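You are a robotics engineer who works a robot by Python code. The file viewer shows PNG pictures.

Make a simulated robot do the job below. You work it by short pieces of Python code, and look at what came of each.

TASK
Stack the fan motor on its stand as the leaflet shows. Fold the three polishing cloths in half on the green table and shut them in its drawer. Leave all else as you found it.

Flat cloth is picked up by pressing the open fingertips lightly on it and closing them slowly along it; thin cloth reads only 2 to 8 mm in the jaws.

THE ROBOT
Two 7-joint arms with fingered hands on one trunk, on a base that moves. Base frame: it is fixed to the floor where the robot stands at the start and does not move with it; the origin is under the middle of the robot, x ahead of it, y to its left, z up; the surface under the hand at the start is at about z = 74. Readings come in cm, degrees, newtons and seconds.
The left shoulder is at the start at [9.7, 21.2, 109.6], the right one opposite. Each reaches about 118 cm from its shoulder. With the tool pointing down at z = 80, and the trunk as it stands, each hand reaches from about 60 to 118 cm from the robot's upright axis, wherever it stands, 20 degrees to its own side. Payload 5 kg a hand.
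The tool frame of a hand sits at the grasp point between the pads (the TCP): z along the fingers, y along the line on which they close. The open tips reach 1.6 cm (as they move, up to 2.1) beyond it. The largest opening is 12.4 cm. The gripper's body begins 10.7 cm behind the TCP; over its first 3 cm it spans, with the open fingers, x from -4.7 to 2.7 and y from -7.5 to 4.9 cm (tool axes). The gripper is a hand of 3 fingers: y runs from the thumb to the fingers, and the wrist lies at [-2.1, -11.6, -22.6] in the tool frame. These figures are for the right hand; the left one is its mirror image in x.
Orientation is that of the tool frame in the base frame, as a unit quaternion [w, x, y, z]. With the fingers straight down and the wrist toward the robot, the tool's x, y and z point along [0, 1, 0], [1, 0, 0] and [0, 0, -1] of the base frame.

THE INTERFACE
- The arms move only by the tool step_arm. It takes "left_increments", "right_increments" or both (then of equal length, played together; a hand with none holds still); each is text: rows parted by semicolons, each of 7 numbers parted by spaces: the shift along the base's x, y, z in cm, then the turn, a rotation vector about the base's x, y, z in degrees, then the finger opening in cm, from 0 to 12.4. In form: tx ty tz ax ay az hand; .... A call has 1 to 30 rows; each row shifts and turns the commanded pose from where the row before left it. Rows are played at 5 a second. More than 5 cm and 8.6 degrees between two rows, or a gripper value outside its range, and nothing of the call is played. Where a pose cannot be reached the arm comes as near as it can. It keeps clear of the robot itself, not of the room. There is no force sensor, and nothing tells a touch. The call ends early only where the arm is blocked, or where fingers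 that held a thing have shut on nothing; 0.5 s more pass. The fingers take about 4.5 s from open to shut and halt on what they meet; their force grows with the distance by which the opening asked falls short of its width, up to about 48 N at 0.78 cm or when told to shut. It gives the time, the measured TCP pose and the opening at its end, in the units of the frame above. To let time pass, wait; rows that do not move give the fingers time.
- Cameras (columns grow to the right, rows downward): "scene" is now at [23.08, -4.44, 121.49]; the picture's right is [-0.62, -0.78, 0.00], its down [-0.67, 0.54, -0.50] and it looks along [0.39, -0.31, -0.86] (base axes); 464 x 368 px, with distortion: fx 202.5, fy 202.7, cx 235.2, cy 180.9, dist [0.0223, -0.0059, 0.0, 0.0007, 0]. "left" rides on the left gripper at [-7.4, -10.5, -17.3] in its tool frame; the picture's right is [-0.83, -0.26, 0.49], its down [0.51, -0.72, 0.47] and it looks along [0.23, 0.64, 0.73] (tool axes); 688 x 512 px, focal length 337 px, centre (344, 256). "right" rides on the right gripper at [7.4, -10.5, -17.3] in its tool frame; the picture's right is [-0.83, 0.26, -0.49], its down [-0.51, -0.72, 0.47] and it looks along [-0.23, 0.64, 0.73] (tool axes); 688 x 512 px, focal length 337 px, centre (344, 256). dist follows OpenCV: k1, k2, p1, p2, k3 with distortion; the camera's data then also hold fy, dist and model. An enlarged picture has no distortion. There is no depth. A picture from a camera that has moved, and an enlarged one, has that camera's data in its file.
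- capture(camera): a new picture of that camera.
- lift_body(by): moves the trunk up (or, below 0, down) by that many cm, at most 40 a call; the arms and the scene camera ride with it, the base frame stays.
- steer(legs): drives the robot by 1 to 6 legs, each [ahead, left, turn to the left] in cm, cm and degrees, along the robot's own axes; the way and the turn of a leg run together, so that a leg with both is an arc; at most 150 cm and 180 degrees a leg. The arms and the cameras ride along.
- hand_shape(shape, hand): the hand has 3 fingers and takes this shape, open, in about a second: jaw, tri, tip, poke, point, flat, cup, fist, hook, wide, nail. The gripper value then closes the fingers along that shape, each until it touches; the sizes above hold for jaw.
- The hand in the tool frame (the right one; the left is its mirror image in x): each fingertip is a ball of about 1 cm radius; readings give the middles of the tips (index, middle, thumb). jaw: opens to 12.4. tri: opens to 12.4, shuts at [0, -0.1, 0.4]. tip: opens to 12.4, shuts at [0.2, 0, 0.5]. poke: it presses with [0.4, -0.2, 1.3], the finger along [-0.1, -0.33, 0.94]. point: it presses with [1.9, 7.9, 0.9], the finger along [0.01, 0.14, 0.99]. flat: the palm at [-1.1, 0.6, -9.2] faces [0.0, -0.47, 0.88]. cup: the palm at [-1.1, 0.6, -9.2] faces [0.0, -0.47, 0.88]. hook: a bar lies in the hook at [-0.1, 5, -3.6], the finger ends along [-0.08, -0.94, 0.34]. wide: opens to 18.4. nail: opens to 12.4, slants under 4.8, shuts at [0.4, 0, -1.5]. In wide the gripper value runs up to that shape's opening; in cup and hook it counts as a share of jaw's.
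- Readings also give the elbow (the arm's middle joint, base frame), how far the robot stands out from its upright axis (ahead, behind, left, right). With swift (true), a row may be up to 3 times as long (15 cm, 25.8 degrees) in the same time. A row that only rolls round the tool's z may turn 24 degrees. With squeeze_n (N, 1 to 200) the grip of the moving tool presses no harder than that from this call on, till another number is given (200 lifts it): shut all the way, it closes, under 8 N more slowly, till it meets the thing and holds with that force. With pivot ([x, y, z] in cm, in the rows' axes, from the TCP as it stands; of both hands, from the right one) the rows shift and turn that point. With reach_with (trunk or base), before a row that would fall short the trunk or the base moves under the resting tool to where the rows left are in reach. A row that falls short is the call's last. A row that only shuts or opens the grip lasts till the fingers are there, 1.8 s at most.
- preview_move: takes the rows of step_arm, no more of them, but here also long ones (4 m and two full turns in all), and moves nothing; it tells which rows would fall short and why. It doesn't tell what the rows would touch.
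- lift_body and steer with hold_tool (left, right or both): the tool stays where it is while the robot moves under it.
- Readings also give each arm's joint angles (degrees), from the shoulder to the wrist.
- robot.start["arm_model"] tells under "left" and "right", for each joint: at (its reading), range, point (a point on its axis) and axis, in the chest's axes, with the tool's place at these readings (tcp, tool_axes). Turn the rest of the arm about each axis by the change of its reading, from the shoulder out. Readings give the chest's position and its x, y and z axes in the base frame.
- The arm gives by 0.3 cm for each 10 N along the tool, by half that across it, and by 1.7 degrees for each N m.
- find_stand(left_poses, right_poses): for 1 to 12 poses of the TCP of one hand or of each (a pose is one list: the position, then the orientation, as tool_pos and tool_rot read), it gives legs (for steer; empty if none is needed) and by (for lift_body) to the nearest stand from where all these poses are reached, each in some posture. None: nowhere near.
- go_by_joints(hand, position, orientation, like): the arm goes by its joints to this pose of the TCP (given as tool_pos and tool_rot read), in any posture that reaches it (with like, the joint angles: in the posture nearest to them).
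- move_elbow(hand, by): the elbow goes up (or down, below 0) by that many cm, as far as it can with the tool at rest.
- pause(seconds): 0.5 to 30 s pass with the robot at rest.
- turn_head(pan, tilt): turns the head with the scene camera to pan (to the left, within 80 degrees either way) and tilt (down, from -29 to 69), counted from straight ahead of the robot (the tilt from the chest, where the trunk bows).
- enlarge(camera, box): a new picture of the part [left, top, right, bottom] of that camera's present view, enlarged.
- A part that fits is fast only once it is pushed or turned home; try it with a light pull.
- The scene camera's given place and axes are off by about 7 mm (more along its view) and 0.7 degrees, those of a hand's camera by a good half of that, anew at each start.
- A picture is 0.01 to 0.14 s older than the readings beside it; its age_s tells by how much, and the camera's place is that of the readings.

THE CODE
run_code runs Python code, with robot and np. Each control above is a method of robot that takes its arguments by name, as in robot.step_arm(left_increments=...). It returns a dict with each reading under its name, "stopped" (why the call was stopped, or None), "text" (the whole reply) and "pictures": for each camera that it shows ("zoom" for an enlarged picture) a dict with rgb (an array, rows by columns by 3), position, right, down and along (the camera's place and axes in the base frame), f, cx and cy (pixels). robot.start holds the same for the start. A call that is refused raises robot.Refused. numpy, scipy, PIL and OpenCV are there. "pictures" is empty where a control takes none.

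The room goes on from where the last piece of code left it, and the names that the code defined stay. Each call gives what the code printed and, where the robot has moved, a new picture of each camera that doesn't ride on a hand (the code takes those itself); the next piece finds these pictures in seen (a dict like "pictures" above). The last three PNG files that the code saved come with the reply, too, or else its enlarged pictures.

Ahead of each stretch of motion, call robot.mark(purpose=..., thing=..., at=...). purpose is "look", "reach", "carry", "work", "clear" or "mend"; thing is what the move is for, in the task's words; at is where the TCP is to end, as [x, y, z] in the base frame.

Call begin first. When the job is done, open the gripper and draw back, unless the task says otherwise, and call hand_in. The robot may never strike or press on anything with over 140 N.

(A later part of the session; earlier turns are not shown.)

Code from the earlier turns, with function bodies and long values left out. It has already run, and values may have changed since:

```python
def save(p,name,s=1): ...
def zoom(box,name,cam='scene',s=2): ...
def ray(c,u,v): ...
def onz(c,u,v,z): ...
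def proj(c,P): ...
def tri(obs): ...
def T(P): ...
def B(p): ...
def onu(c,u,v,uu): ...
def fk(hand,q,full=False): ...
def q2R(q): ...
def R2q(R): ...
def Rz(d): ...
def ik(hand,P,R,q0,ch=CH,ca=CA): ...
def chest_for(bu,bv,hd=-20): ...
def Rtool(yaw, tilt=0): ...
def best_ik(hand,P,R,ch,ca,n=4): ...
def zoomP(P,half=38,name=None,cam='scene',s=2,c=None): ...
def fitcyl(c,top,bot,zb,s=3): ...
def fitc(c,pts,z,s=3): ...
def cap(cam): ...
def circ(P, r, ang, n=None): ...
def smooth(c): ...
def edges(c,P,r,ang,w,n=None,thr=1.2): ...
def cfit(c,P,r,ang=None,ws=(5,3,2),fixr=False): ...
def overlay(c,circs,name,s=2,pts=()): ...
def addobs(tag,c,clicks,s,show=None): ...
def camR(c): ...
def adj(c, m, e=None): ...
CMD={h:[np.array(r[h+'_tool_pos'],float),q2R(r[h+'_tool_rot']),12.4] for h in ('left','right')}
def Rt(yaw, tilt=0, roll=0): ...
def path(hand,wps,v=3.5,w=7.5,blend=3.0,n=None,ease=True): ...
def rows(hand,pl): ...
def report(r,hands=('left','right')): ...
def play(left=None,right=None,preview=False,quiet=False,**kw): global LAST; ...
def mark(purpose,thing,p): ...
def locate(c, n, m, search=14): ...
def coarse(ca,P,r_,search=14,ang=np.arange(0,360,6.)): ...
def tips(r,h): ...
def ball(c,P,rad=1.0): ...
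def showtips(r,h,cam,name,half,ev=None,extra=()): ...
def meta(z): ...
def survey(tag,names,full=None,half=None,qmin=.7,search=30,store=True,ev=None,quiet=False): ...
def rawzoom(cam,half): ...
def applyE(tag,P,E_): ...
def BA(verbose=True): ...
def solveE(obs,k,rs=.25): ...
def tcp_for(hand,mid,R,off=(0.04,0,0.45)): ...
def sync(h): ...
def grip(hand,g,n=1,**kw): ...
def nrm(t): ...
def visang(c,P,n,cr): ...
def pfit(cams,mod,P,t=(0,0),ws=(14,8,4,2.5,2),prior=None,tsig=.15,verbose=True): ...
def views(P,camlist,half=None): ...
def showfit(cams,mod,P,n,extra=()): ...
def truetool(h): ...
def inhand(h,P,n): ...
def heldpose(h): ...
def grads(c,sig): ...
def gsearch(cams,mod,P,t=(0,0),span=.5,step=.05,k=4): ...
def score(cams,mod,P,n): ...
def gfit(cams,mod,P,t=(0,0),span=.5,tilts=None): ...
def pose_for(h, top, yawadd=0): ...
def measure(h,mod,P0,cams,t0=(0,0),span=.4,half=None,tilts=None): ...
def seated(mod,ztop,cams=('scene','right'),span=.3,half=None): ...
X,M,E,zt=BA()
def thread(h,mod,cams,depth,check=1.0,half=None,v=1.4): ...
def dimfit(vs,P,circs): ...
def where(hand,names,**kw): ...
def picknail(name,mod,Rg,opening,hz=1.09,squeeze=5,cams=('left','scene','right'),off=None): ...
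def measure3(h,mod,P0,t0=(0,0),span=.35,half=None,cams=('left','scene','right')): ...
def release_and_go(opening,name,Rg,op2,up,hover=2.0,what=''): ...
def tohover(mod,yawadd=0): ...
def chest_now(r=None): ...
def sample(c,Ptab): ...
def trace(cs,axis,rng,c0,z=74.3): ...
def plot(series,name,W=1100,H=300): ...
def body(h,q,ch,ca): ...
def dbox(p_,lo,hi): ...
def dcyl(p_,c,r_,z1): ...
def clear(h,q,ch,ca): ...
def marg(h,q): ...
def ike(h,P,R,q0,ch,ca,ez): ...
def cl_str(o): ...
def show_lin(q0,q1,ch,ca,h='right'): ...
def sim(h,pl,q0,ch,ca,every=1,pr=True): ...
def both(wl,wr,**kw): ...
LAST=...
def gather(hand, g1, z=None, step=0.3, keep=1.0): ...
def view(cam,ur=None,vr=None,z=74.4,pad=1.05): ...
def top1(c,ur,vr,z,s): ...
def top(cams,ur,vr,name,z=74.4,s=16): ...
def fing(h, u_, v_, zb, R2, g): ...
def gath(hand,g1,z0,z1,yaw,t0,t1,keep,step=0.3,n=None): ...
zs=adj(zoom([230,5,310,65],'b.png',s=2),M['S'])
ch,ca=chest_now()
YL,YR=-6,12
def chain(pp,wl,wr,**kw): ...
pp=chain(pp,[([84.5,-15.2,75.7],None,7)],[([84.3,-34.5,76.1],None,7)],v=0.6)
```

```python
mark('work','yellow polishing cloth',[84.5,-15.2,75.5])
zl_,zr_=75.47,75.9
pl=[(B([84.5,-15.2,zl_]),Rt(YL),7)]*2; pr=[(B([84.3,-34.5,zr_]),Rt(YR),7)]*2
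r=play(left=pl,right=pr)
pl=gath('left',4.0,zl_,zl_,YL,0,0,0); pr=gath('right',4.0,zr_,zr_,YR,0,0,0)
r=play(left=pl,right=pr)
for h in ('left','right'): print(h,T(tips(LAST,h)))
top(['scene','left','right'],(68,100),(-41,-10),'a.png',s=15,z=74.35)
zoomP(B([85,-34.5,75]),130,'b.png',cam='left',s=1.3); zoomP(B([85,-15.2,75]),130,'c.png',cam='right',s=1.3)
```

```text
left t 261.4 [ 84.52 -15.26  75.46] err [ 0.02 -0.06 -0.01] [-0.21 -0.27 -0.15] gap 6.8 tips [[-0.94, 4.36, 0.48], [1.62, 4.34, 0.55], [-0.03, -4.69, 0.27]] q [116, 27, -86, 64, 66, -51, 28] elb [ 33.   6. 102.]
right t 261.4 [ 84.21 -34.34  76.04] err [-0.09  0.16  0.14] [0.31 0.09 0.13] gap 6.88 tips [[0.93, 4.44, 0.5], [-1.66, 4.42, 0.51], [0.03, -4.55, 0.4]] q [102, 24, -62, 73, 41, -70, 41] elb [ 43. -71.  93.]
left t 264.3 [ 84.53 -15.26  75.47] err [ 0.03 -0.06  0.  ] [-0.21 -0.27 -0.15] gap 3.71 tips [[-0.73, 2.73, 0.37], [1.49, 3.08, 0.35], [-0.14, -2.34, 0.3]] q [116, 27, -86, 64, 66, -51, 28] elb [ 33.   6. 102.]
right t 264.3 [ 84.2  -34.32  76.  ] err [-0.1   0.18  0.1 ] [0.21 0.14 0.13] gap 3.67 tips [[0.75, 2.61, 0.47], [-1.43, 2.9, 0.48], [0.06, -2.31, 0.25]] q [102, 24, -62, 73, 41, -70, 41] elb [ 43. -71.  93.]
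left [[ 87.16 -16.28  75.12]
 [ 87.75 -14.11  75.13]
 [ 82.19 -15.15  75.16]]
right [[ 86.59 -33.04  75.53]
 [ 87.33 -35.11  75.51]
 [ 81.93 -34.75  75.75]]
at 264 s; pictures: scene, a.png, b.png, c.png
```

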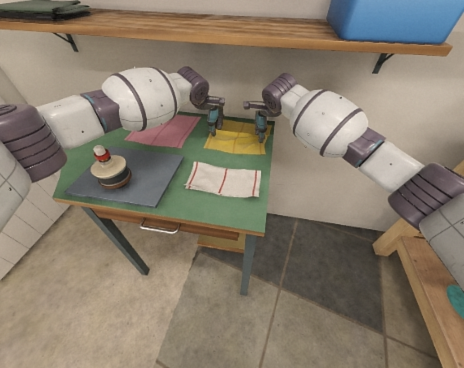

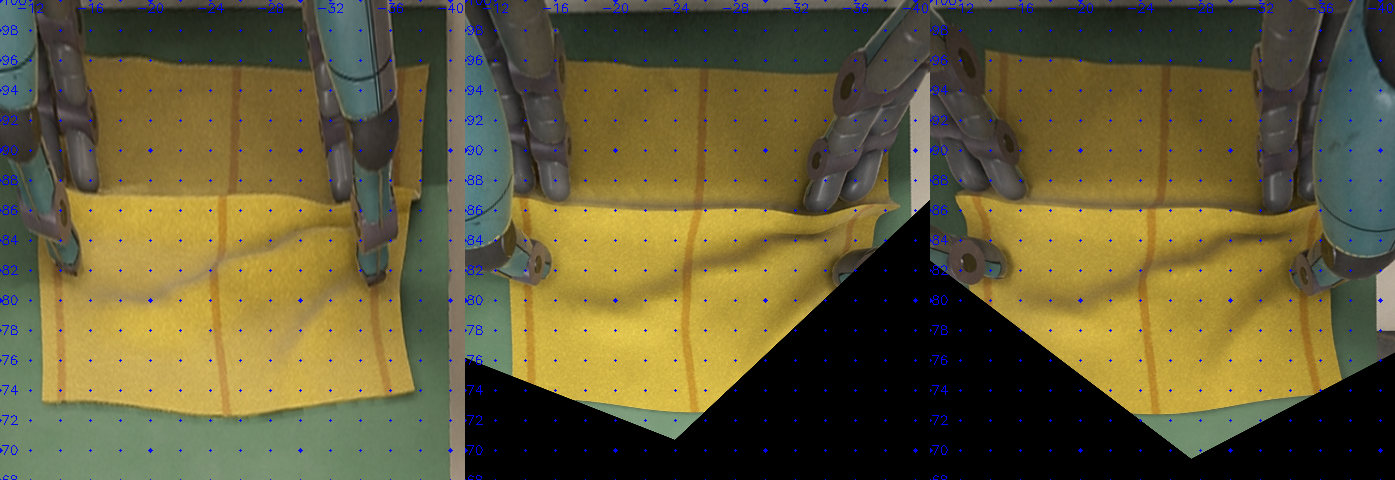

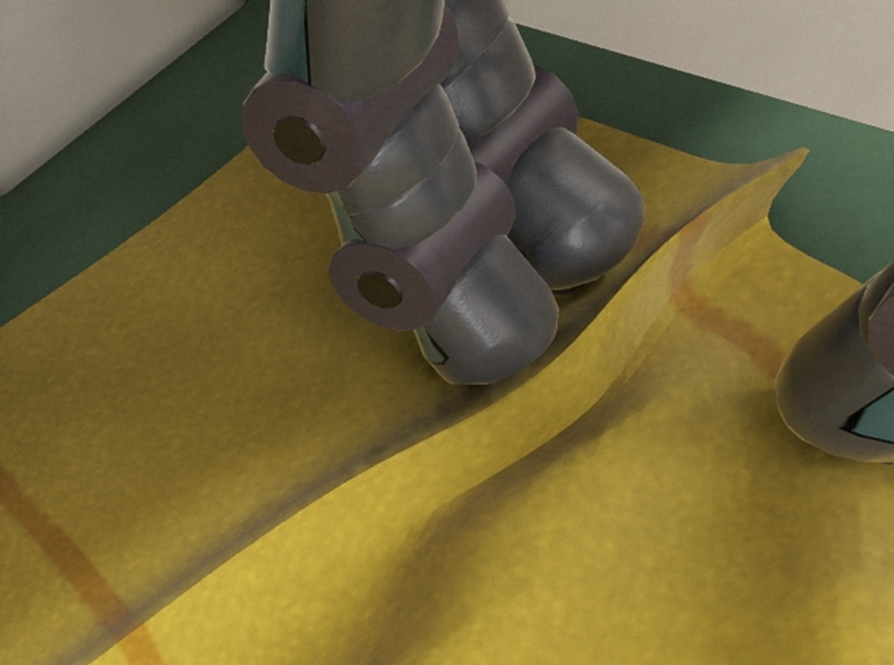

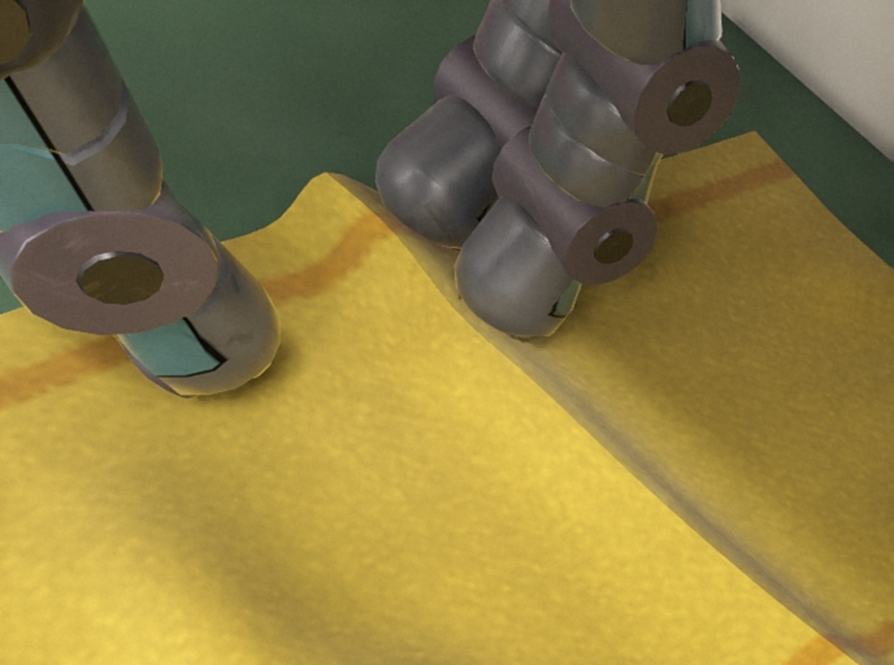

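```python
pl=gath('left',0,75.42,75.36,YL,0,0,-0.2); pr=gath('right',0,75.9,75.86,YR,0,0,-0.25)
r=play(left=pl,right=pr,quiet=True)
r=play(left=[pl[-1]]*2,right=[pr[-1]]*2,squeeze_n=20)
for h in ('left','right'): print(h,T(tips(LAST,h)))
top(['scene','left','right'],(68,100),(-41,-10),'a.png',s=15,z=74.35)
zoomP(B([85,-34.5,75]),130,'b.png',cam='left',s=1.3); zoomP(B([85,-15.2,75]),130,'c.png',cam='right',s=1.3)
```

```text
left t 269.2 [ 84.87 -15.27  75.46] err [-0.03 -0.03  0.1 ] [-0.21 -0.27 -0.15] gap 1.01 tips [[-0.77, 1.11, 0.33], [1.57, 1.12, 0.37], [-0.06, -0.69, 0.1]] q [116, 26, -86, 63, 66, -51, 28] elb [ 33.   5. 102.]
right t 269.2 [ 84.81 -34.29  76.1 ] err [0.02 0.11 0.24] [0.41 0.03 0.13] gap 0.0 tips [[0.9, 0.82, 0.65], [-1.64, 0.74, 0.64], [0.03, -1.18, 0.5]] q [102, 24, -62, 72, 41, -70, 40] elb [ 43. -70.  93.]
left [[ 85.89 -16.16  75.14]
 [ 86.16 -13.83  75.09]
 [ 84.18 -15.26  75.36]]
right [[ 85.42 -33.23  75.46]
 [ 85.88 -35.73  75.45]
 [ 83.65 -34.51  75.6 ]]
at 269 s; pictures: scene, a.png, b.png, c.png
```

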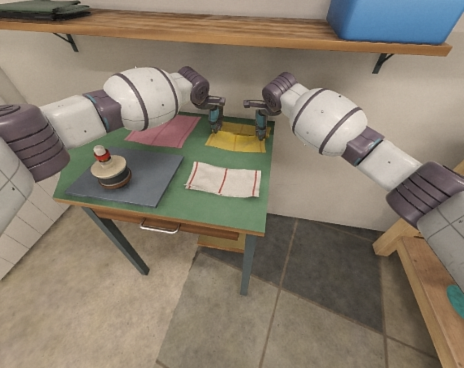

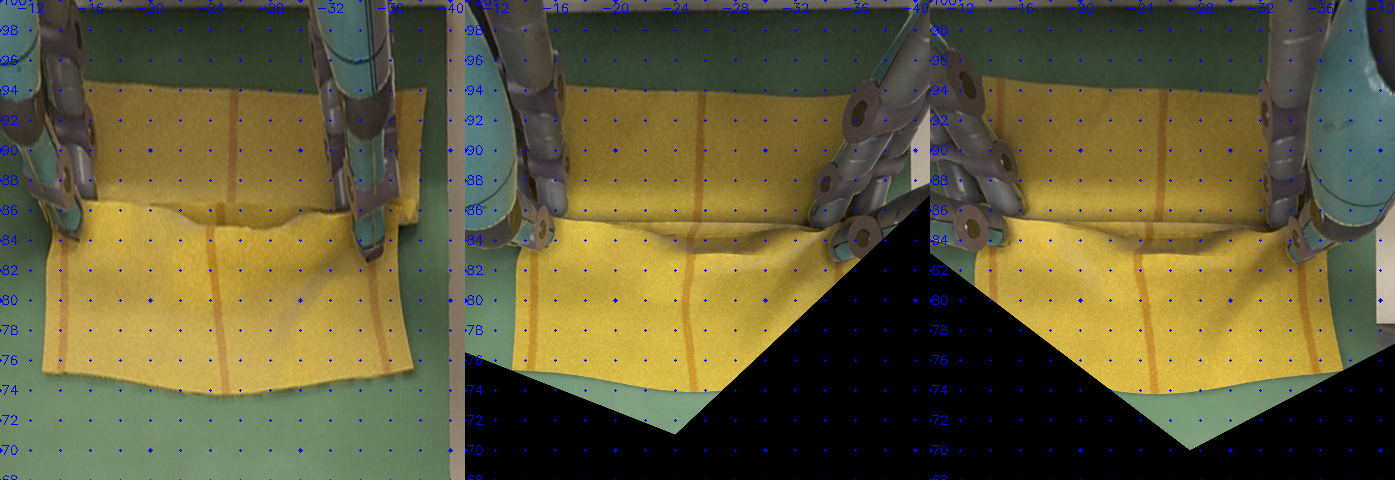

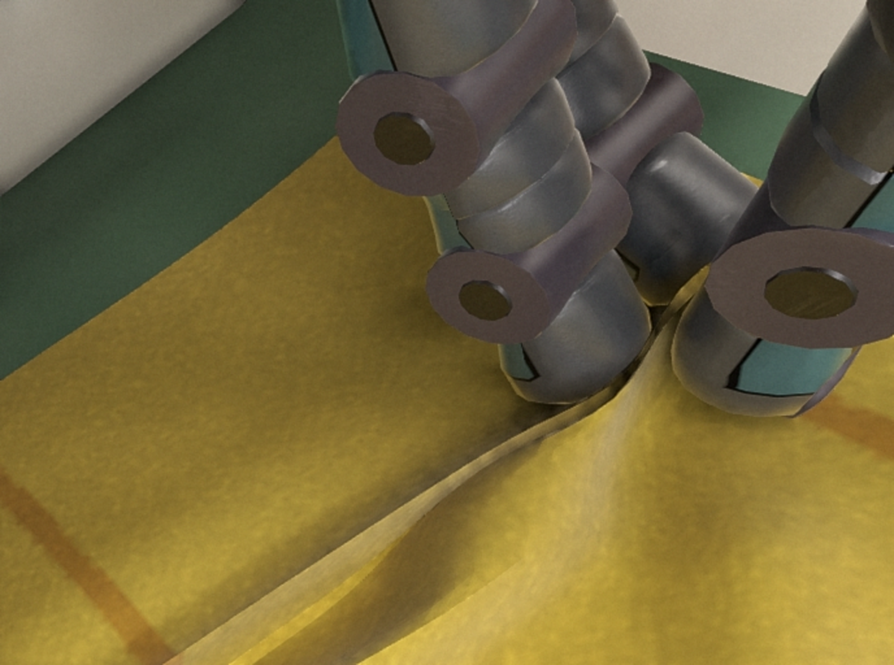

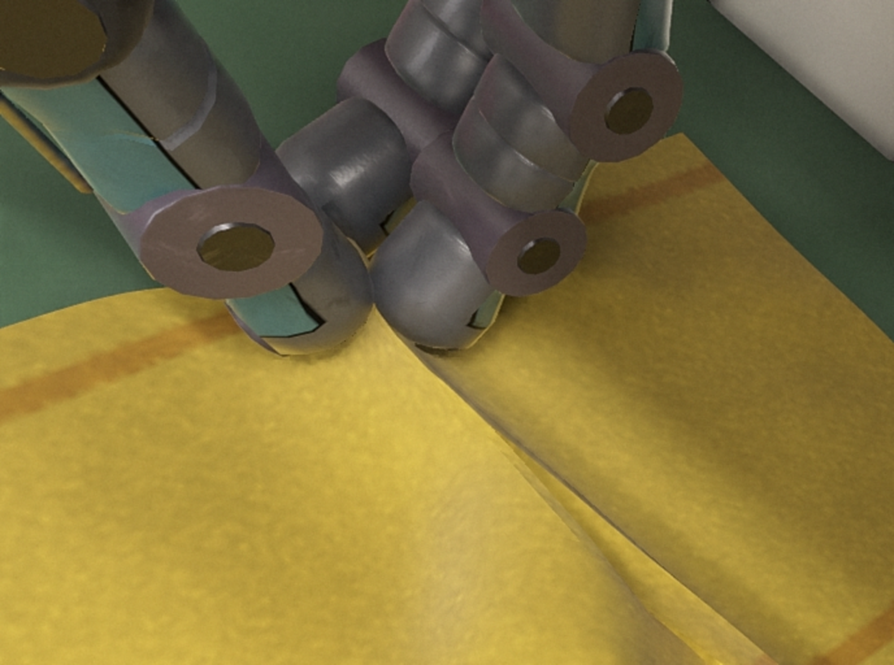

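```python
mark('work','yellow polishing cloth',[81.5,-15.2,87.5])
pl=[(B([84.9,-15.25,z_]),Rt(YL,t_),0) for z_,t_ in ((75.5,0),(75.6,0),(75.7,0),(76.1,0.5),(76.7,1.5),(77.3,2.5))]
pr=[(B([84.8,-34.4,z_]),Rt(YR,t_),0) for z_,t_ in ((76.05,0),(76.15,0),(76.25,0),(76.6,0.5),(77.15,1.5),(77.7,2.5))]
r=play(left=pl,right=pr)
zoomP(B([85,-34.5,77]),130,'b.png',cam='left',s=1.3); zoomP(B([85,-34.5,77]),130,'c.png',cam='right',s=1.3)
```

```text
left t 270.9 [ 84.92 -15.3   77.38] err [ 0.02 -0.05  0.08] [ 0.09 -0.15  0.01] gap 0.65 tips [[-0.86, 1.16, 0.33], [1.58, 1.05, 0.25], [-0.09, -0.53, 0.22]] q [116, 27, -85, 66, 63, -51, 30] elb [ 32.   6. 102.]
right t 270.9 [ 84.83 -34.34  77.76] err [0.03 0.06 0.06] [ 0.35 -0.    0.06] gap 0.0 tips [[0.9, 0.82, 0.65], [-1.61, 0.79, 0.54], [-0.07, -1.03, 0.47]] q [102, 24, -62, 74, 39, -70, 41] elb [ 43. -71.  93.]
at 271 s; pictures: scene, b.png, c.png
```

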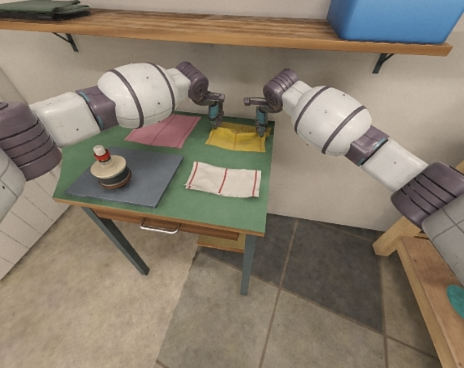

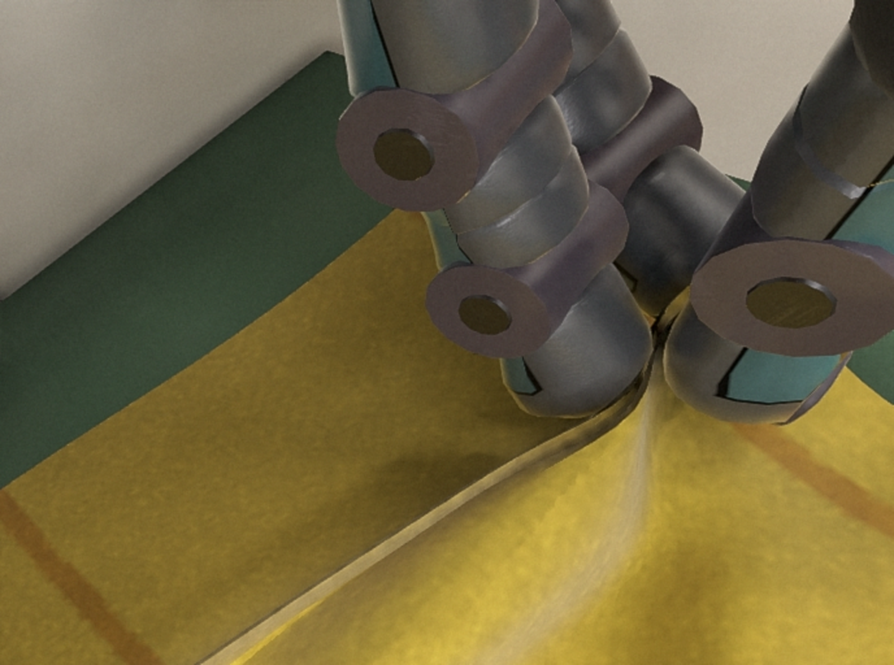

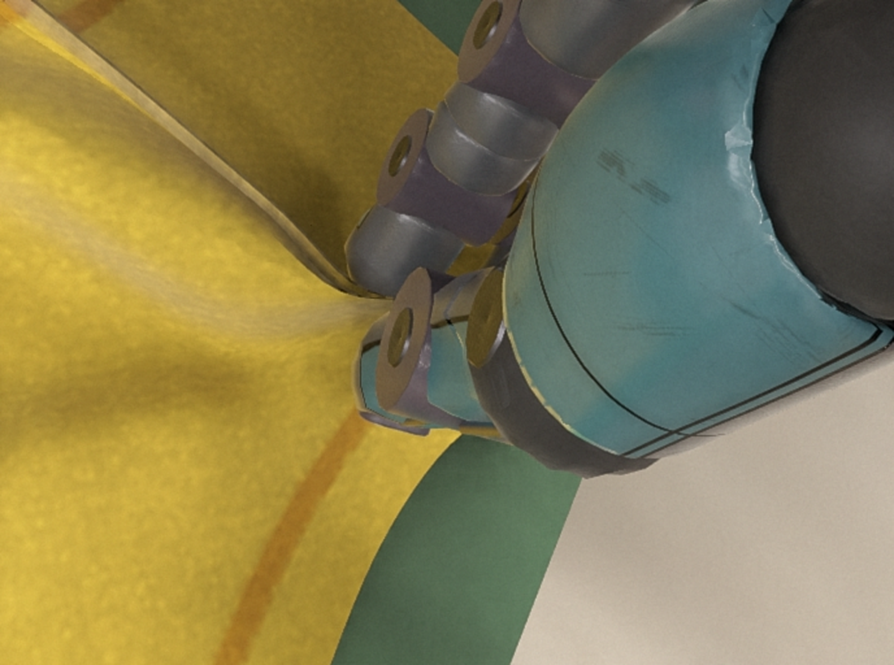

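```python
pp=both([([84.5,-15.25,81],Rt(YL,12),0),([83,-15.25,85],Rt(YL,20),0),([81.8,-15.25,87.6],Rt(YL,23),0)],
        [([84.4,-34.4,81.4],Rt(YR,12),0),([82.9,-34.4,85.4],Rt(YR,20),0),([81.7,-34.4,88.0],Rt(YR,23),0)],v=1.1,w=3,blend=1)
ch,ca=chest_now()
for h in pp: sim(h,pp[h],LAST[h+'_joint angles'],ch,ca,pr=False)
r=play(**pp)
zs=adj(zoomP(B([82,-25,80]),45,'a.png',s=2.2),M['S'])
cl=view('left'); cr=view('right'); save(cl,'b.png',1.4); save(cr,'c.png',1.4)
```

```text
left {'shelf': (5.1, 'wrist'), 'wall': (12.6, 'hand'), 'motor': (5.4, 'fore'), 'table': (7.7, 'hand')} [115.  39. -80.  88.  40. -45.  50.] e0.0
right {'shelf': (4.5, 'wrist'), 'wall': (12.7, 'hand'), 'motor': (36.8, 'cam'), 'table': (8.1, 'hand')} [100.  32. -60.  95.  22. -68.  54.] e0.0
left t 273.7 [ 81.83 -15.18  87.63] err [0.03 0.07 0.03] [ 0.01 -0.17  0.24] gap 0.65 tips [[-0.86, 1.16, 0.33], [1.58, 1.05, 0.25], [-0.09, -0.53, 0.22]] q [116, 39, -82, 88, 39, -45, 51] elb [ 26.  14. 103.]
right t 273.7 [ 81.68 -34.29  88.01] err [-0.02  0.11  0.01] [ 0.19  0.25 -0.14] gap 0.0 tips [[0.93, 0.86, 0.53], [-1.61, 0.79, 0.54], [-0.23, -1.03, 0.46]] q [101, 32, -61, 95, 23, -68, 55] elb [ 41. -77.  93.]
at 275 s; pictures: scene, a.png, b.png, c.png
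```

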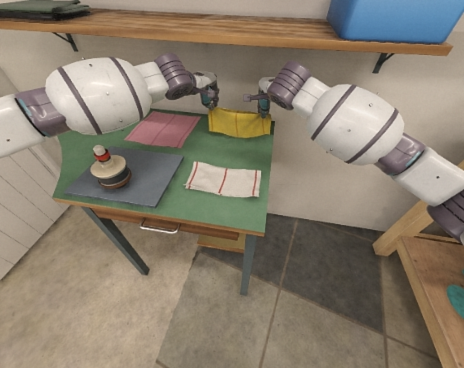

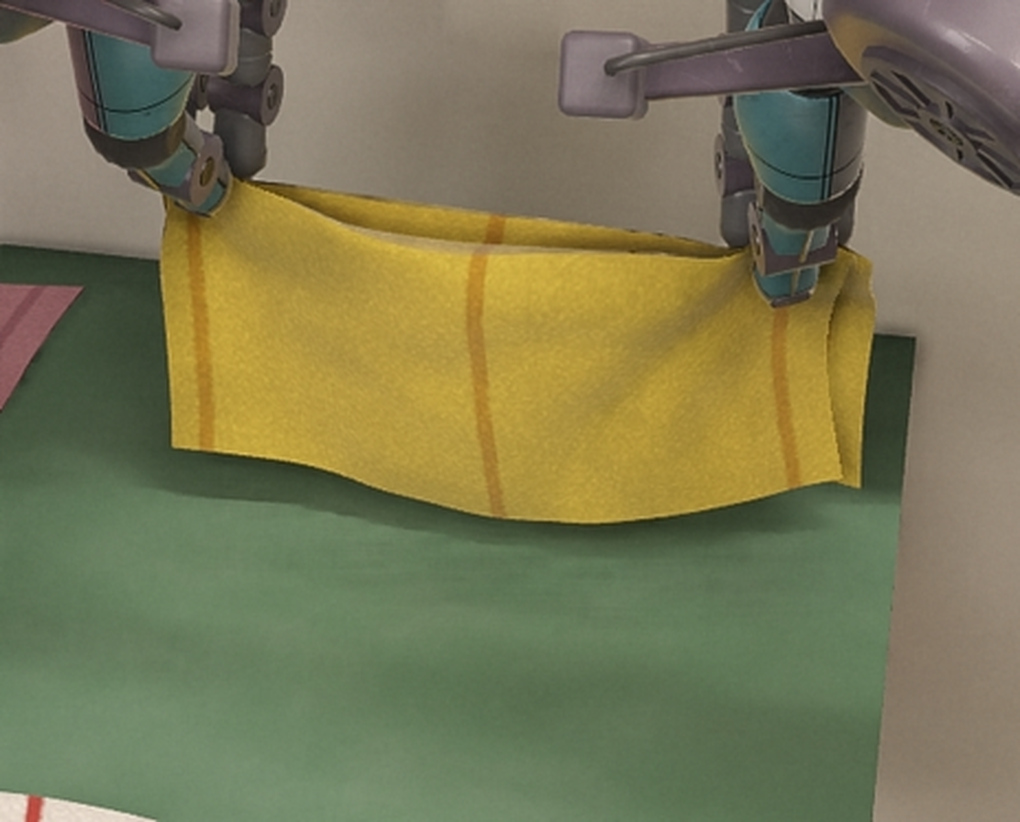

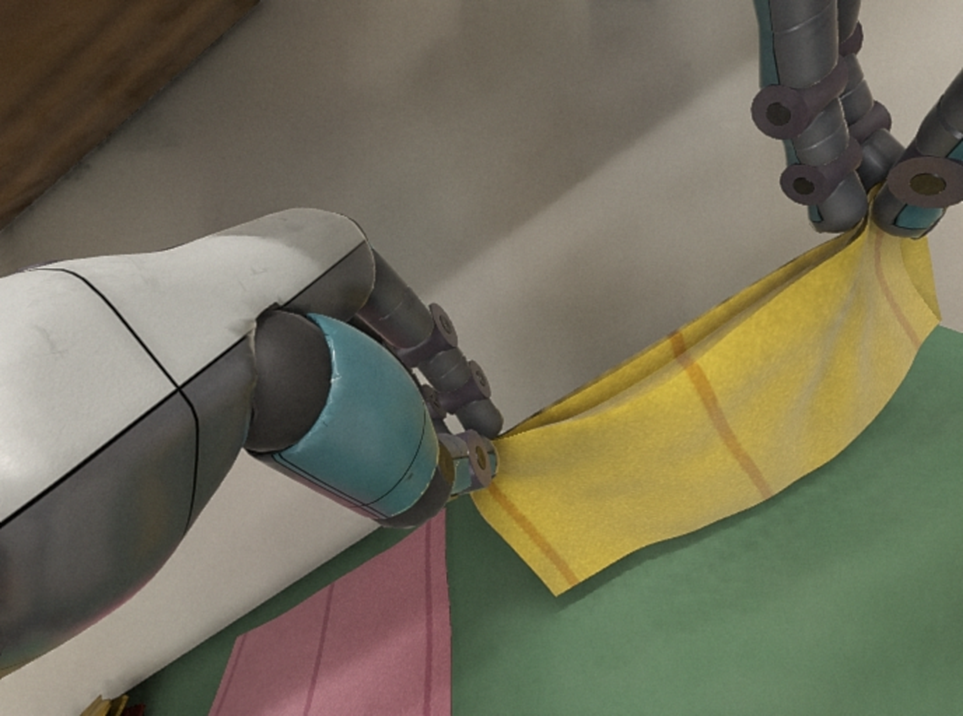

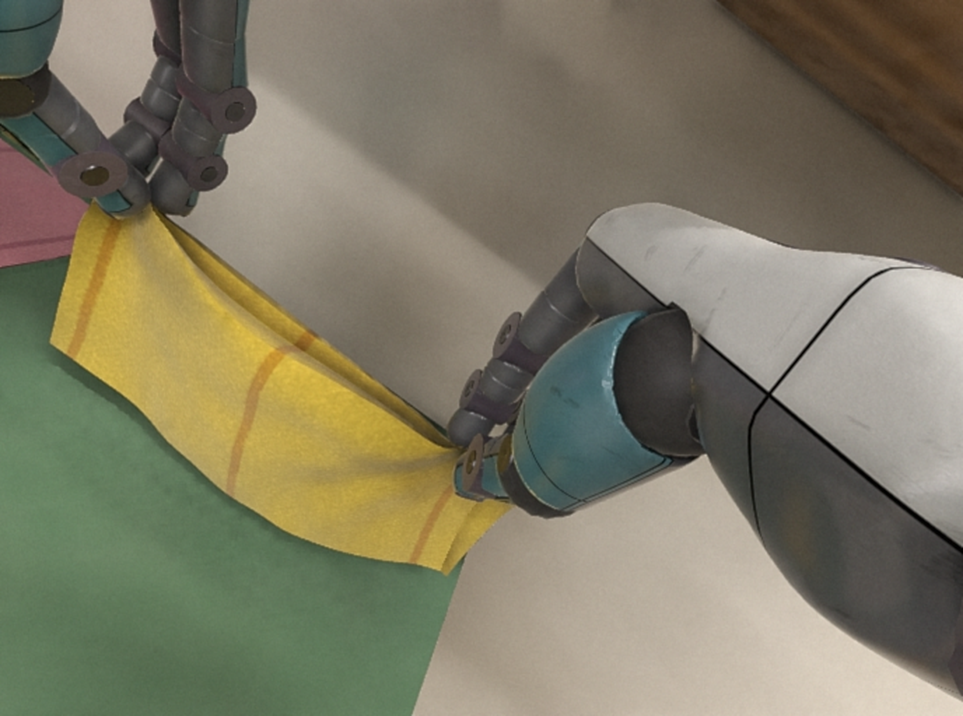

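```python
for n_,obs in dict(L=[(cl,574/1.4,584/1.4),(cr,74/1.4,358/1.4),(zs,207/2.2,450/2.2)],Mi=[(cl,769/1.4,497/1.4),(cr,231/1.4,494/1.4),(zs,499/2.2,516/2.2)],R=[(cl,919/1.4,346/1.4),(cr,414/1.4,563/1.4),(zs,794/2.2,487/2.2)],farR=[(cr,447/1.4,574/1.4),(zs,860/2.2,488/2.2)]).items():
    P_,e_=tri(obs); print(n_,T(P_),e_)
pp=both([([82.2,-15.2,86.3],Rt(YL,21),0),([78,-15.2,83.6],Rt(YL,16),0),([72.6,-15.2,79],Rt(YL,10),0),([69.6,-15.2,76.2],Rt(YL,7),0)],
        [([82.1,-34.4,86.7],Rt(YR,21),0),([77.9,-34.4,84],Rt(YR,16),0),([72.5,-34.4,79.4],Rt(YR,10),0),([69.5,-34.4,76.6],Rt(YR,7),0)],v=1.0,w=3,blend=0.8)
for h in pp: sim(h,pp[h],LAST[h+'_joint angles'],ch,ca,pr=False)
```

```text
L [ 81.4  -14.6   77.13] [0.08, 0.03, 0.09]
Mi [ 80.84 -25.49  76.22] [0.09, 0.06, 0.06]
R [ 83.01 -35.84  77.46] [0.14, 0.05, 0.09]
farR [ 84.31 -38.12  76.77] [0.03, 0.03]
left {'shelf': (6.2, 'wrist'), 'wall': (17.9, 'hand'), 'motor': (4.8, 'fore'), 'table': (5.9, 'thumb')} [112.  45. -86. 100.  46. -54.  52.] e0.0
right {'shelf': (5.6, 'wrist'), 'wall': (18.0, 'hand'), 'motor': (31.7, 'cam'), 'table': (6.3, 'thumb')} [ 94.  34. -64. 105.  29. -79.  58.] e0.0
at 275 s; pictures: none, as the robot has not moved
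```

```python
mark('carry','yellow polishing cloth',[70,-15.2,76.2])
pp=both([([81.9,-15.2,85.5],Rt(YL,20),0),([76.8,-15.2,84.1],Rt(YL,16),0),([73.6,-15.2,81],Rt(YL,12),0),([71.2,-15.2,77.8],Rt(YL,9),0),([70.1,-15.2,76.2],Rt(YL,8),0)],
        [([81.8,-34.4,85.8],Rt(YR,20),0),([76.7,-34.4,84.4],Rt(YR,16),0),([73.5,-34.4,81.4],Rt(YR,12),0),([71.1,-34.4,78.2],Rt(YR,9),0),([70.0,-34.4,76.6],Rt(YR,8),0)],v=1.0,w=3,blend=0.8)
r=play(**pp)
top(['scene','left','right'],(62,88),(-41,-10),'a.png',s=15,z=74.6)
save(cap('left'),'b.png',1.3); save(cap('right'),'c.png',1.3)
```

```text
left t 279.3 [ 70.05 -15.27  76.24] err [-0.05 -0.07  0.04] [ 0.34 -0.11  0.22] gap 0.65 tips [[-0.86, 1.16, 0.33], [1.58, 1.05, 0.25], [-0.09, -0.53, 0.22]] q [113, 45, -87, 99, 45, -53, 53] elb [ 22.  17. 101.]
right t 279.3 [ 69.95 -34.32  76.74] err [-0.05  0.08  0.14] [0.37 0.14 0.06] gap 0.0 tips [[0.93, 0.86, 0.53], [-1.61, 0.79, 0.54], [-0.23, -1.03, 0.46]] q [94, 34, -64, 104, 29, -78, 58] elb [ 38. -79.  89.]
at 279 s; pictures: scene, a.png, b.png, c.png
```

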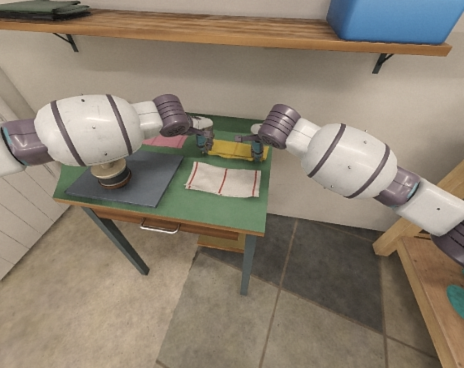

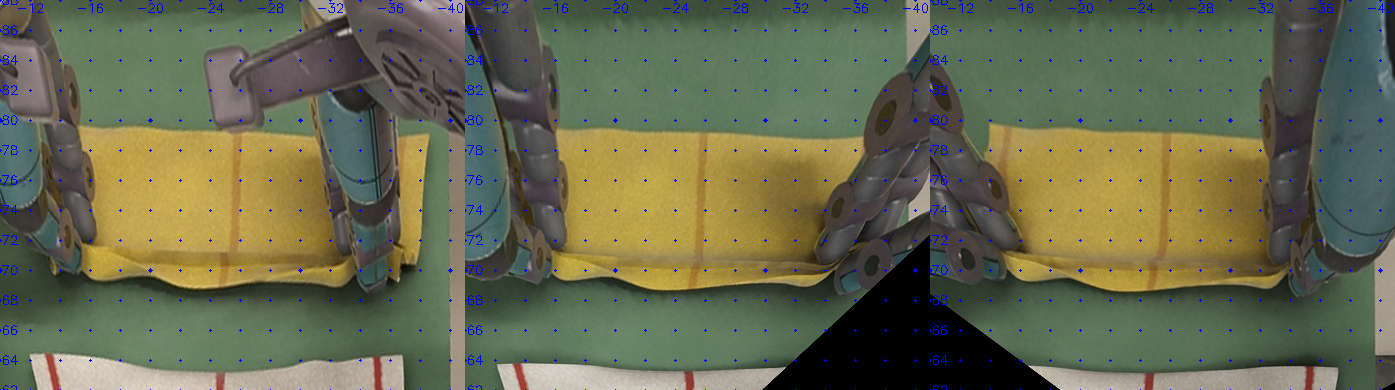

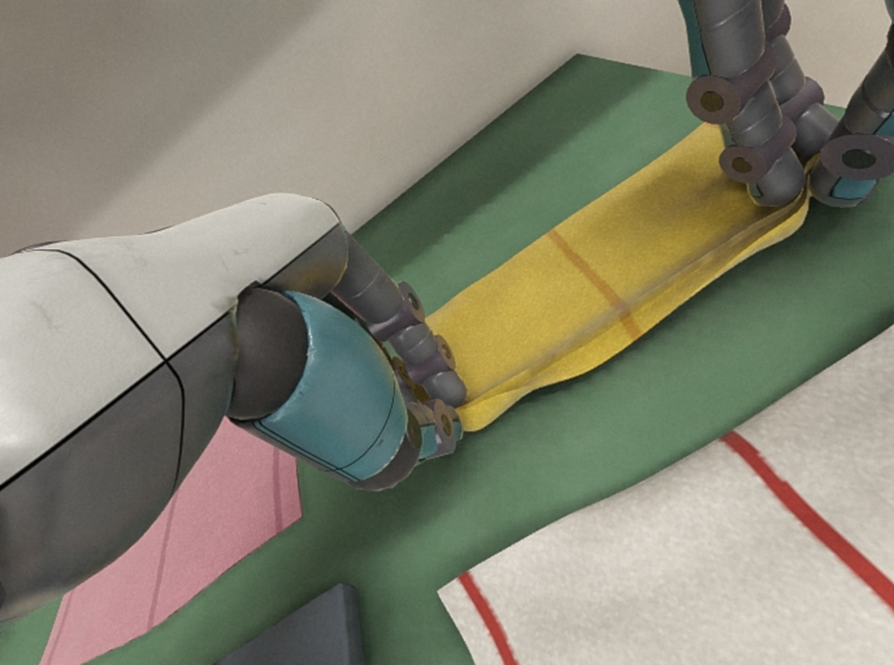

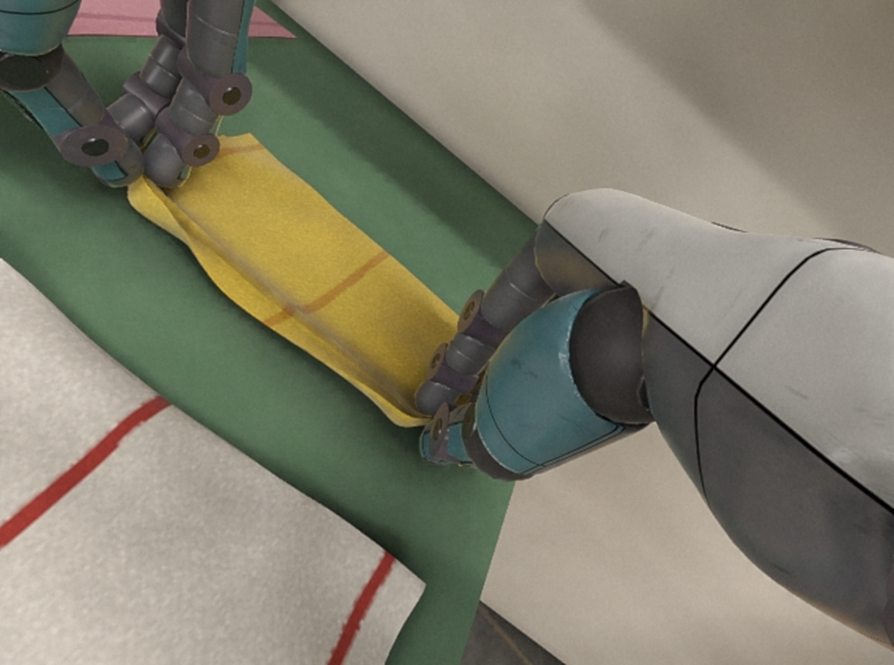

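```python
mark('clear','yellow polishing cloth',[70,-15.2,84.5])
pp=both([([70,-15.2,76.7],Rt(YL,7),2.4),([69.8,-15.2,78],Rt(YL,5),4.2),([70,-15.2,84.5],Rt(-2,3),7)],
        [([69.9,-34.4,77.1],Rt(YR,7),2.4),([69.7,-34.4,78.4],Rt(YR,5),4.2),([72,-34.4,84.5],Rt(17,3),7)],v=1.0,w=2,blend=0.4)
for h in pp: sim(h,pp[h],LAST[h+'_joint angles'],ch,ca,pr=False)
r=play(**pp)
top(['scene','left','right'],(60,86),(-41,-10),'a.png',s=15,z=74.6)
zoomP(B([74,-25,75]),50,'b.png',s=2.2); zoomP(B([74,-17,75]),130,'c.png',cam='right',s=1.4)
```

```text
left {'shelf': (9.7, 'hand'), 'wall': (27.4, 'hand'), 'motor': (5.0, 'fore'), 'table': (6.3, 'thumb')} [120.  44. -85.  99.  56. -63.  51.] e0.0
right {'shelf': (7.3, 'wrist'), 'wall': (25.3, 'hand'), 'motor': (31.9, 'cam'), 'table': (6.7, 'thumb')} [101.  33. -60. 100.  42. -81.  48.] e0.0
left t 281.7 [ 70.   -15.22  84.47] err [-0.   -0.02 -0.03] [ 0.13 -0.28  0.15] gap 5.08 tips [[-0.89, 3.69, 0.47], [1.64, 3.65, 0.5], [0.1, -3.85, 0.37]] q [119, 44, -85, 99, 55, -63, 51] elb [ 24.  17. 106.]
right t 281.7 [ 72.05 -34.31  84.6 ] err [0.05 0.09 0.1 ] [0.15 0.05 0.09] gap 4.64 tips [[0.93, 3.44, 0.47], [-1.59, 3.41, 0.49], [0.1, -3.46, 0.31]] q [101, 33, -60, 100, 42, -81, 48] elb [ 41. -78.  94.]
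at 282 s; pictures: scene, a.png, b.png, c.png
```

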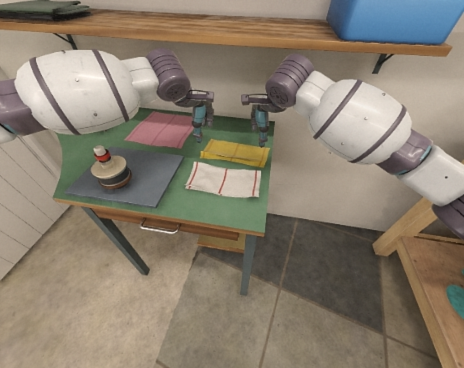

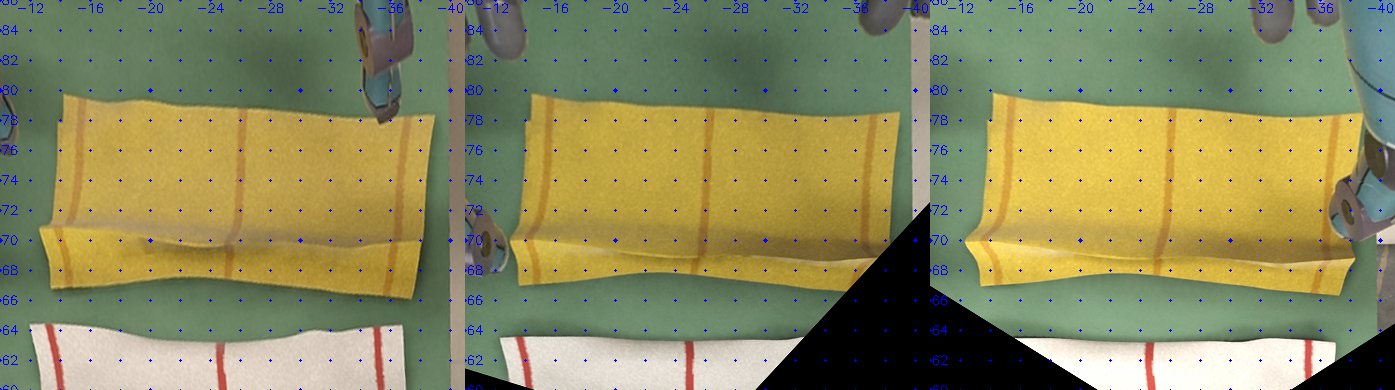

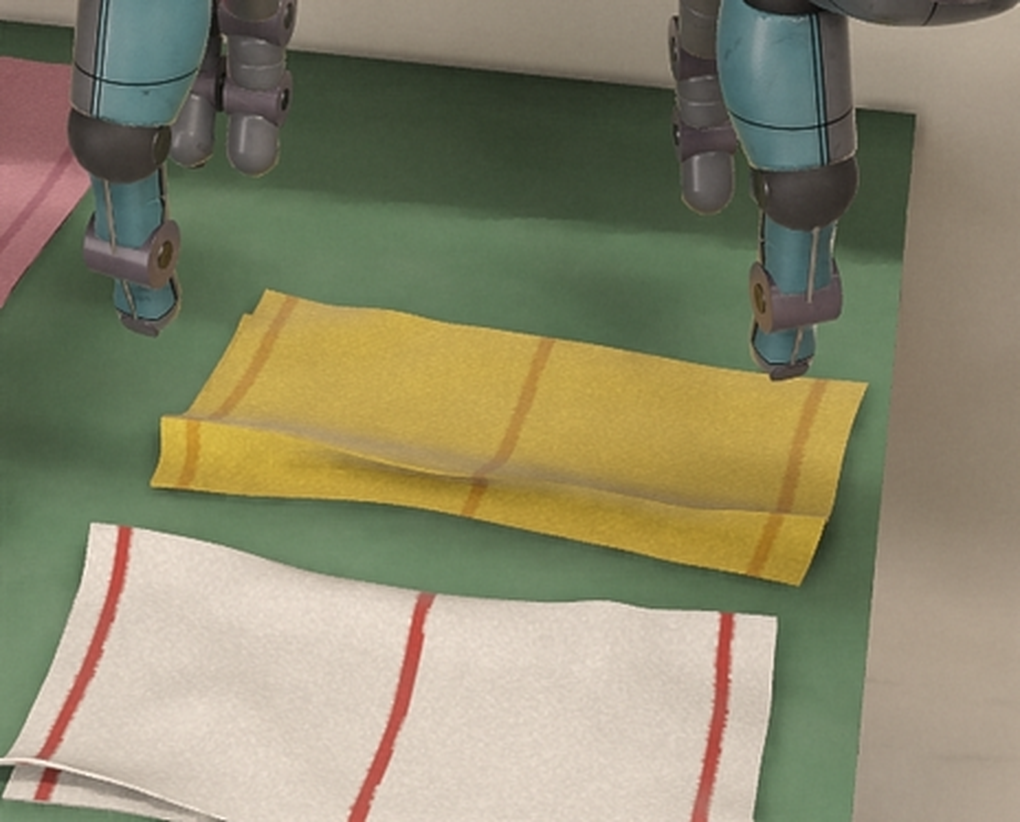

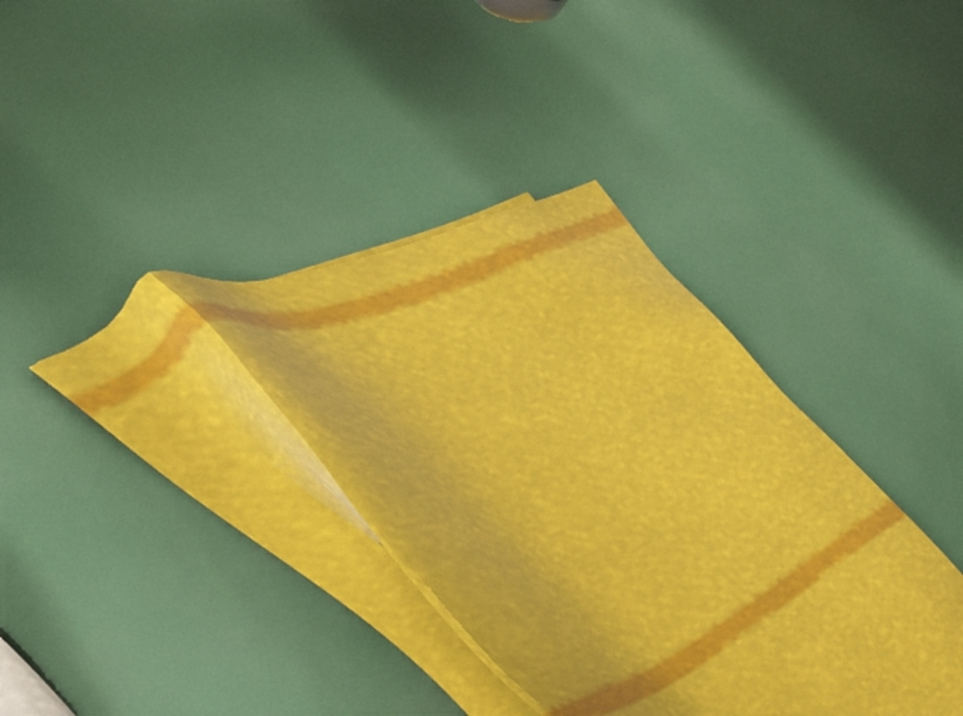

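```python
mark('reach','pink polishing cloth',[66.5,18,84.5])
r=robot.steer(legs=[[-3,47.4,-9]]); LAST=r
print(r['stopped']); sync('left'); sync('right'); report(r)
def base():
    bx=LAST['robot x, y, heading']; print('base',T([bx[0],bx[1],0]),bx[2]+20,T(LAST['chest position']))
base()
top(['scene','left','right'],(64,100),(-9,25),'a.png',s=13,z=74.35)
```

```text
None
left t 286.8 [65.91 19.26 84.45] err [0. 0. 0.] [0. 0. 0.] gap 6.95 tips [[-0.93, 4.42, 0.45], [1.61, 4.49, 0.49], [0.05, -4.6, 0.37]] q [119, 44, -85, 99, 55, -63, 51] elb [ 25.  58. 106.]
right t 286.8 [65.06  0.1  84.58] err [0. 0. 0.] [0. 0. 0.] gap 6.77 tips [[0.89, 4.42, 0.6], [-1.59, 4.46, 0.4], [0.04, -4.58, 0.34]] q [101, 33, -60, 100, 42, -81, 48] elb [ 28. -38.  94.]
base [-20.95   5.45   0.  ] 0.6999999999999993 [-12.93   5.68 110.7 ]
at 287 s; pictures: scene, a.png
```

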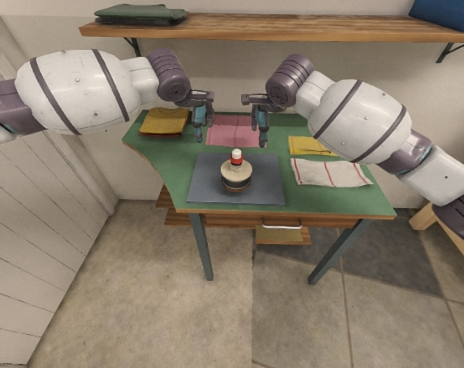

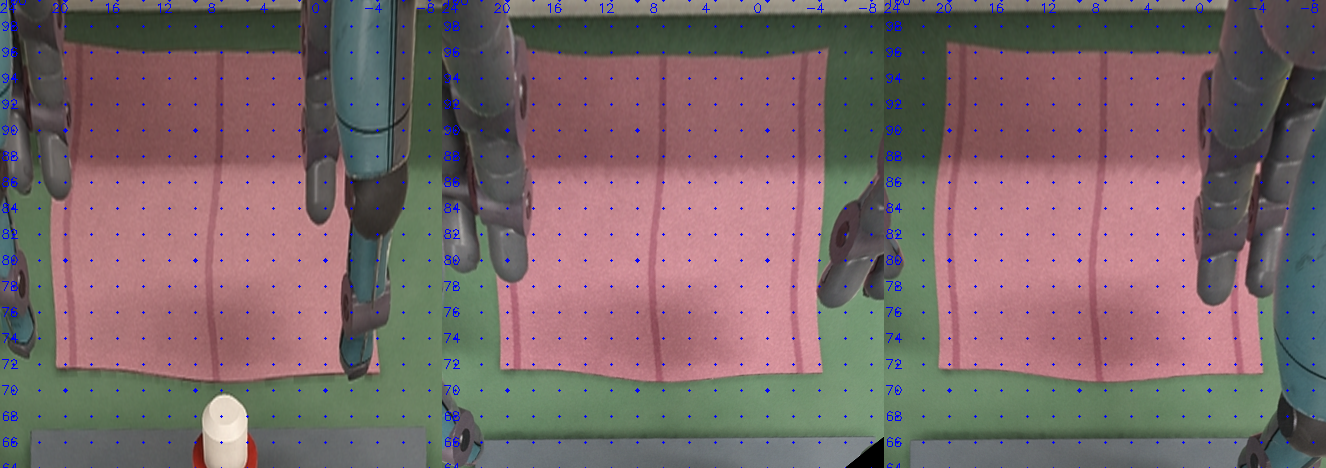

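```python
mark('reach','pink polishing cloth',[84.1,17.8,75.5])
YL,YR=-9,9; g=6.2
ch,ca=chest_now()
pp=both([([73,18.4,81],Rt(YL,8),g),([81,17.9,78.6],Rt(YL,4),g),([84.2,17.8,77.1],Rt(YL,0),g)],
        [([73,-0.6,81.3],Rt(YR,8),g),([81,-1.1,79],Rt(YR,4),g),([83.9,-1.3,77.5],Rt(YR,0),g)],v=2.4,blend=2)
pp=chain(pp,[([84.2,17.8,75.47],None,g)],[([83.9,-1.3,75.95],None,g)],v=0.55)
for h in pp: sim(h,pp[h],LAST[h+'_joint angles'],ch,ca,pr=False)
pv=play(**pp,preview=True)
if 'every row is in reach' in pv['text']:
    r=play(**pp,squeeze_n=6)
    for h in ('left','right'): print(h,T(tips(LAST,h)))
    top(['scene','left','right'],(68,100),(-8,24),'a.png',s=14,z=74.35)
```

```text
left {'shelf': (5.3, 'wrist'), 'wall': (12.7, 'hand'), 'motor': (9.7, 'cam'), 'table': (5.3, 'hand')} [116.  21. -84.  53.  65. -52.  28.] e0.0
right {'shelf': (4.9, 'wrist'), 'wall': (13.0, 'hand'), 'motor': (8.7, 'cam'), 'table': (5.8, 'hand')} [106.  17. -61.  54.  46. -62.  26.] e0.0
14 every row is in reach
left fingertips at the last pose, as now bent (base frame): [[88.6, -14.9, 75.0], [89.9, -12.8, 75.0], [81.2, -9.8, 75.1]]
right fingertips at the last pose, as now bent (base frame): [[82.9, -29.8, 75.4], [82.5, -32.3, 75.4], [73.9, -29.0, 75.6]]
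left t 290.1 [84.17 17.94 75.48] err [-0.03  0.14  0.01] [-0.02  0.16  0.02] gap 6.16 tips [[-0.79, 4.11, 0.51], [1.58, 3.98, 0.6], [0.02, -4.16, 0.42]] q [116, 21, -85, 53, 65, -52, 28] elb [ 34.  41. 102.]
right t 290.1 [83.91 -1.23 76.03] err [0.01 0.07 0.08] [-0.12 -0.2   0.29] gap 6.19 tips [[0.85, 3.97, 0.48], [-1.53, 4.12, 0.5], [-0.04, -4.17, 0.34]] q [106, 16, -61, 54, 46, -62, 25] elb [ 34. -26.  95.]
left [[88.11 16.52 74.96]
 [88.35 18.88 74.87]
 [80.06 18.61 75.07]]
right [[87.7   0.24 75.56]
 [88.23 -2.08 75.55]
 [79.81 -1.95 75.68]]
at 290 s; pictures: scene, a.png
```

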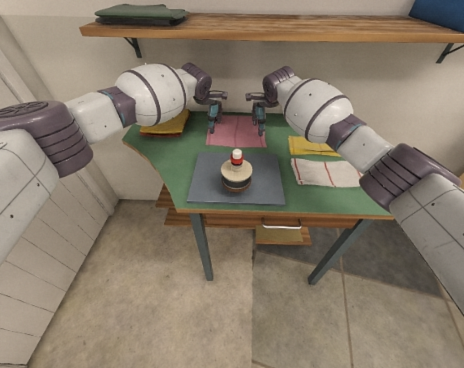

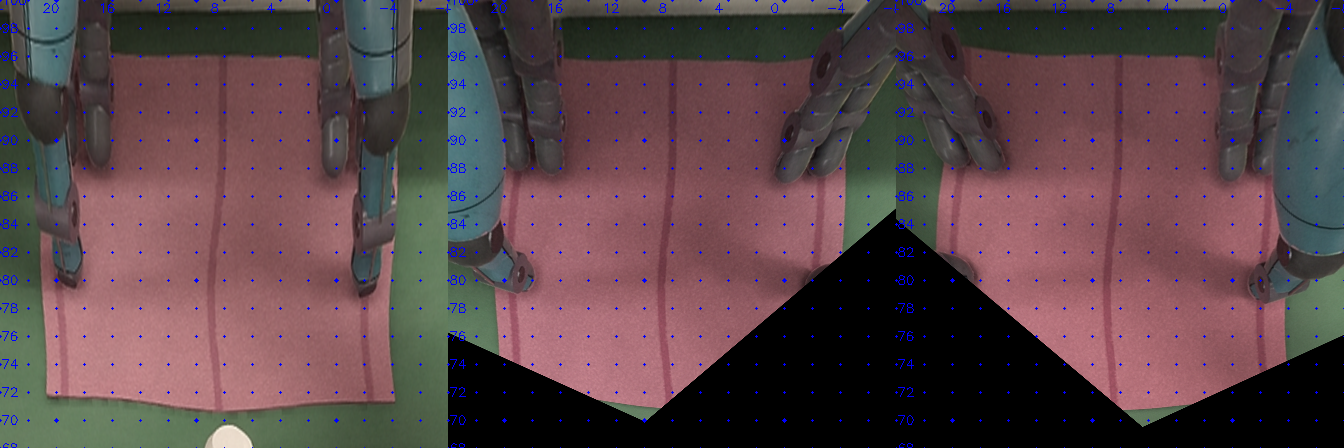

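```python
mark('work','pink polishing cloth',[84.5,17.8,75.4])
pl=gath('left',3.2,75.38,75.36,YL,0,0,0); pr=gath('right',3.2,75.92,75.9,YR,0,0,0)
r=play(left=pl,right=pr)
for h in ('left','right'): print(h,T(tips(LAST,h)))
top(['scene','left','right'],(68,100),(-8,24),'a.png',s=14,z=74.35)
zoomP(B([84.5,-1.3,75]),130,'b.png',cam='left',s=1.3); zoomP(B([84.5,17.8,75]),130,'c.png',cam='right',s=1.3)
```

```text
left t 293.6 [84.16 17.91 75.4 ] err [-0.04  0.11  0.04] [-0.02  0.16  0.02] gap 3.1 tips [[-0.81, 2.38, 0.34], [1.65, 2.61, 0.43], [-0.07, -2.39, 0.43]] q [116, 21, -85, 53, 65, -52, 28] elb [ 34.  41. 102.]
right t 293.6 [83.91 -1.23 76.03] err [0.01 0.07 0.13] [-0.08 -0.35  0.29] gap 2.92 tips [[0.79, 2.37, 0.43], [-1.45, 2.36, 0.45], [0.05, -2.03, 0.18]] q [106, 17, -61, 54, 46, -62, 25] elb [ 34. -26.  95.]
left [[86.38 16.74 75.05]
 [86.99 19.14 74.96]
 [81.79 18.22 74.98]]
right [[86.13 -0.07 75.61]
 [86.48 -2.29 75.6 ]
 [81.9  -1.51 75.84]]
at 294 s; pictures: scene, a.png, b.png, c.png
```

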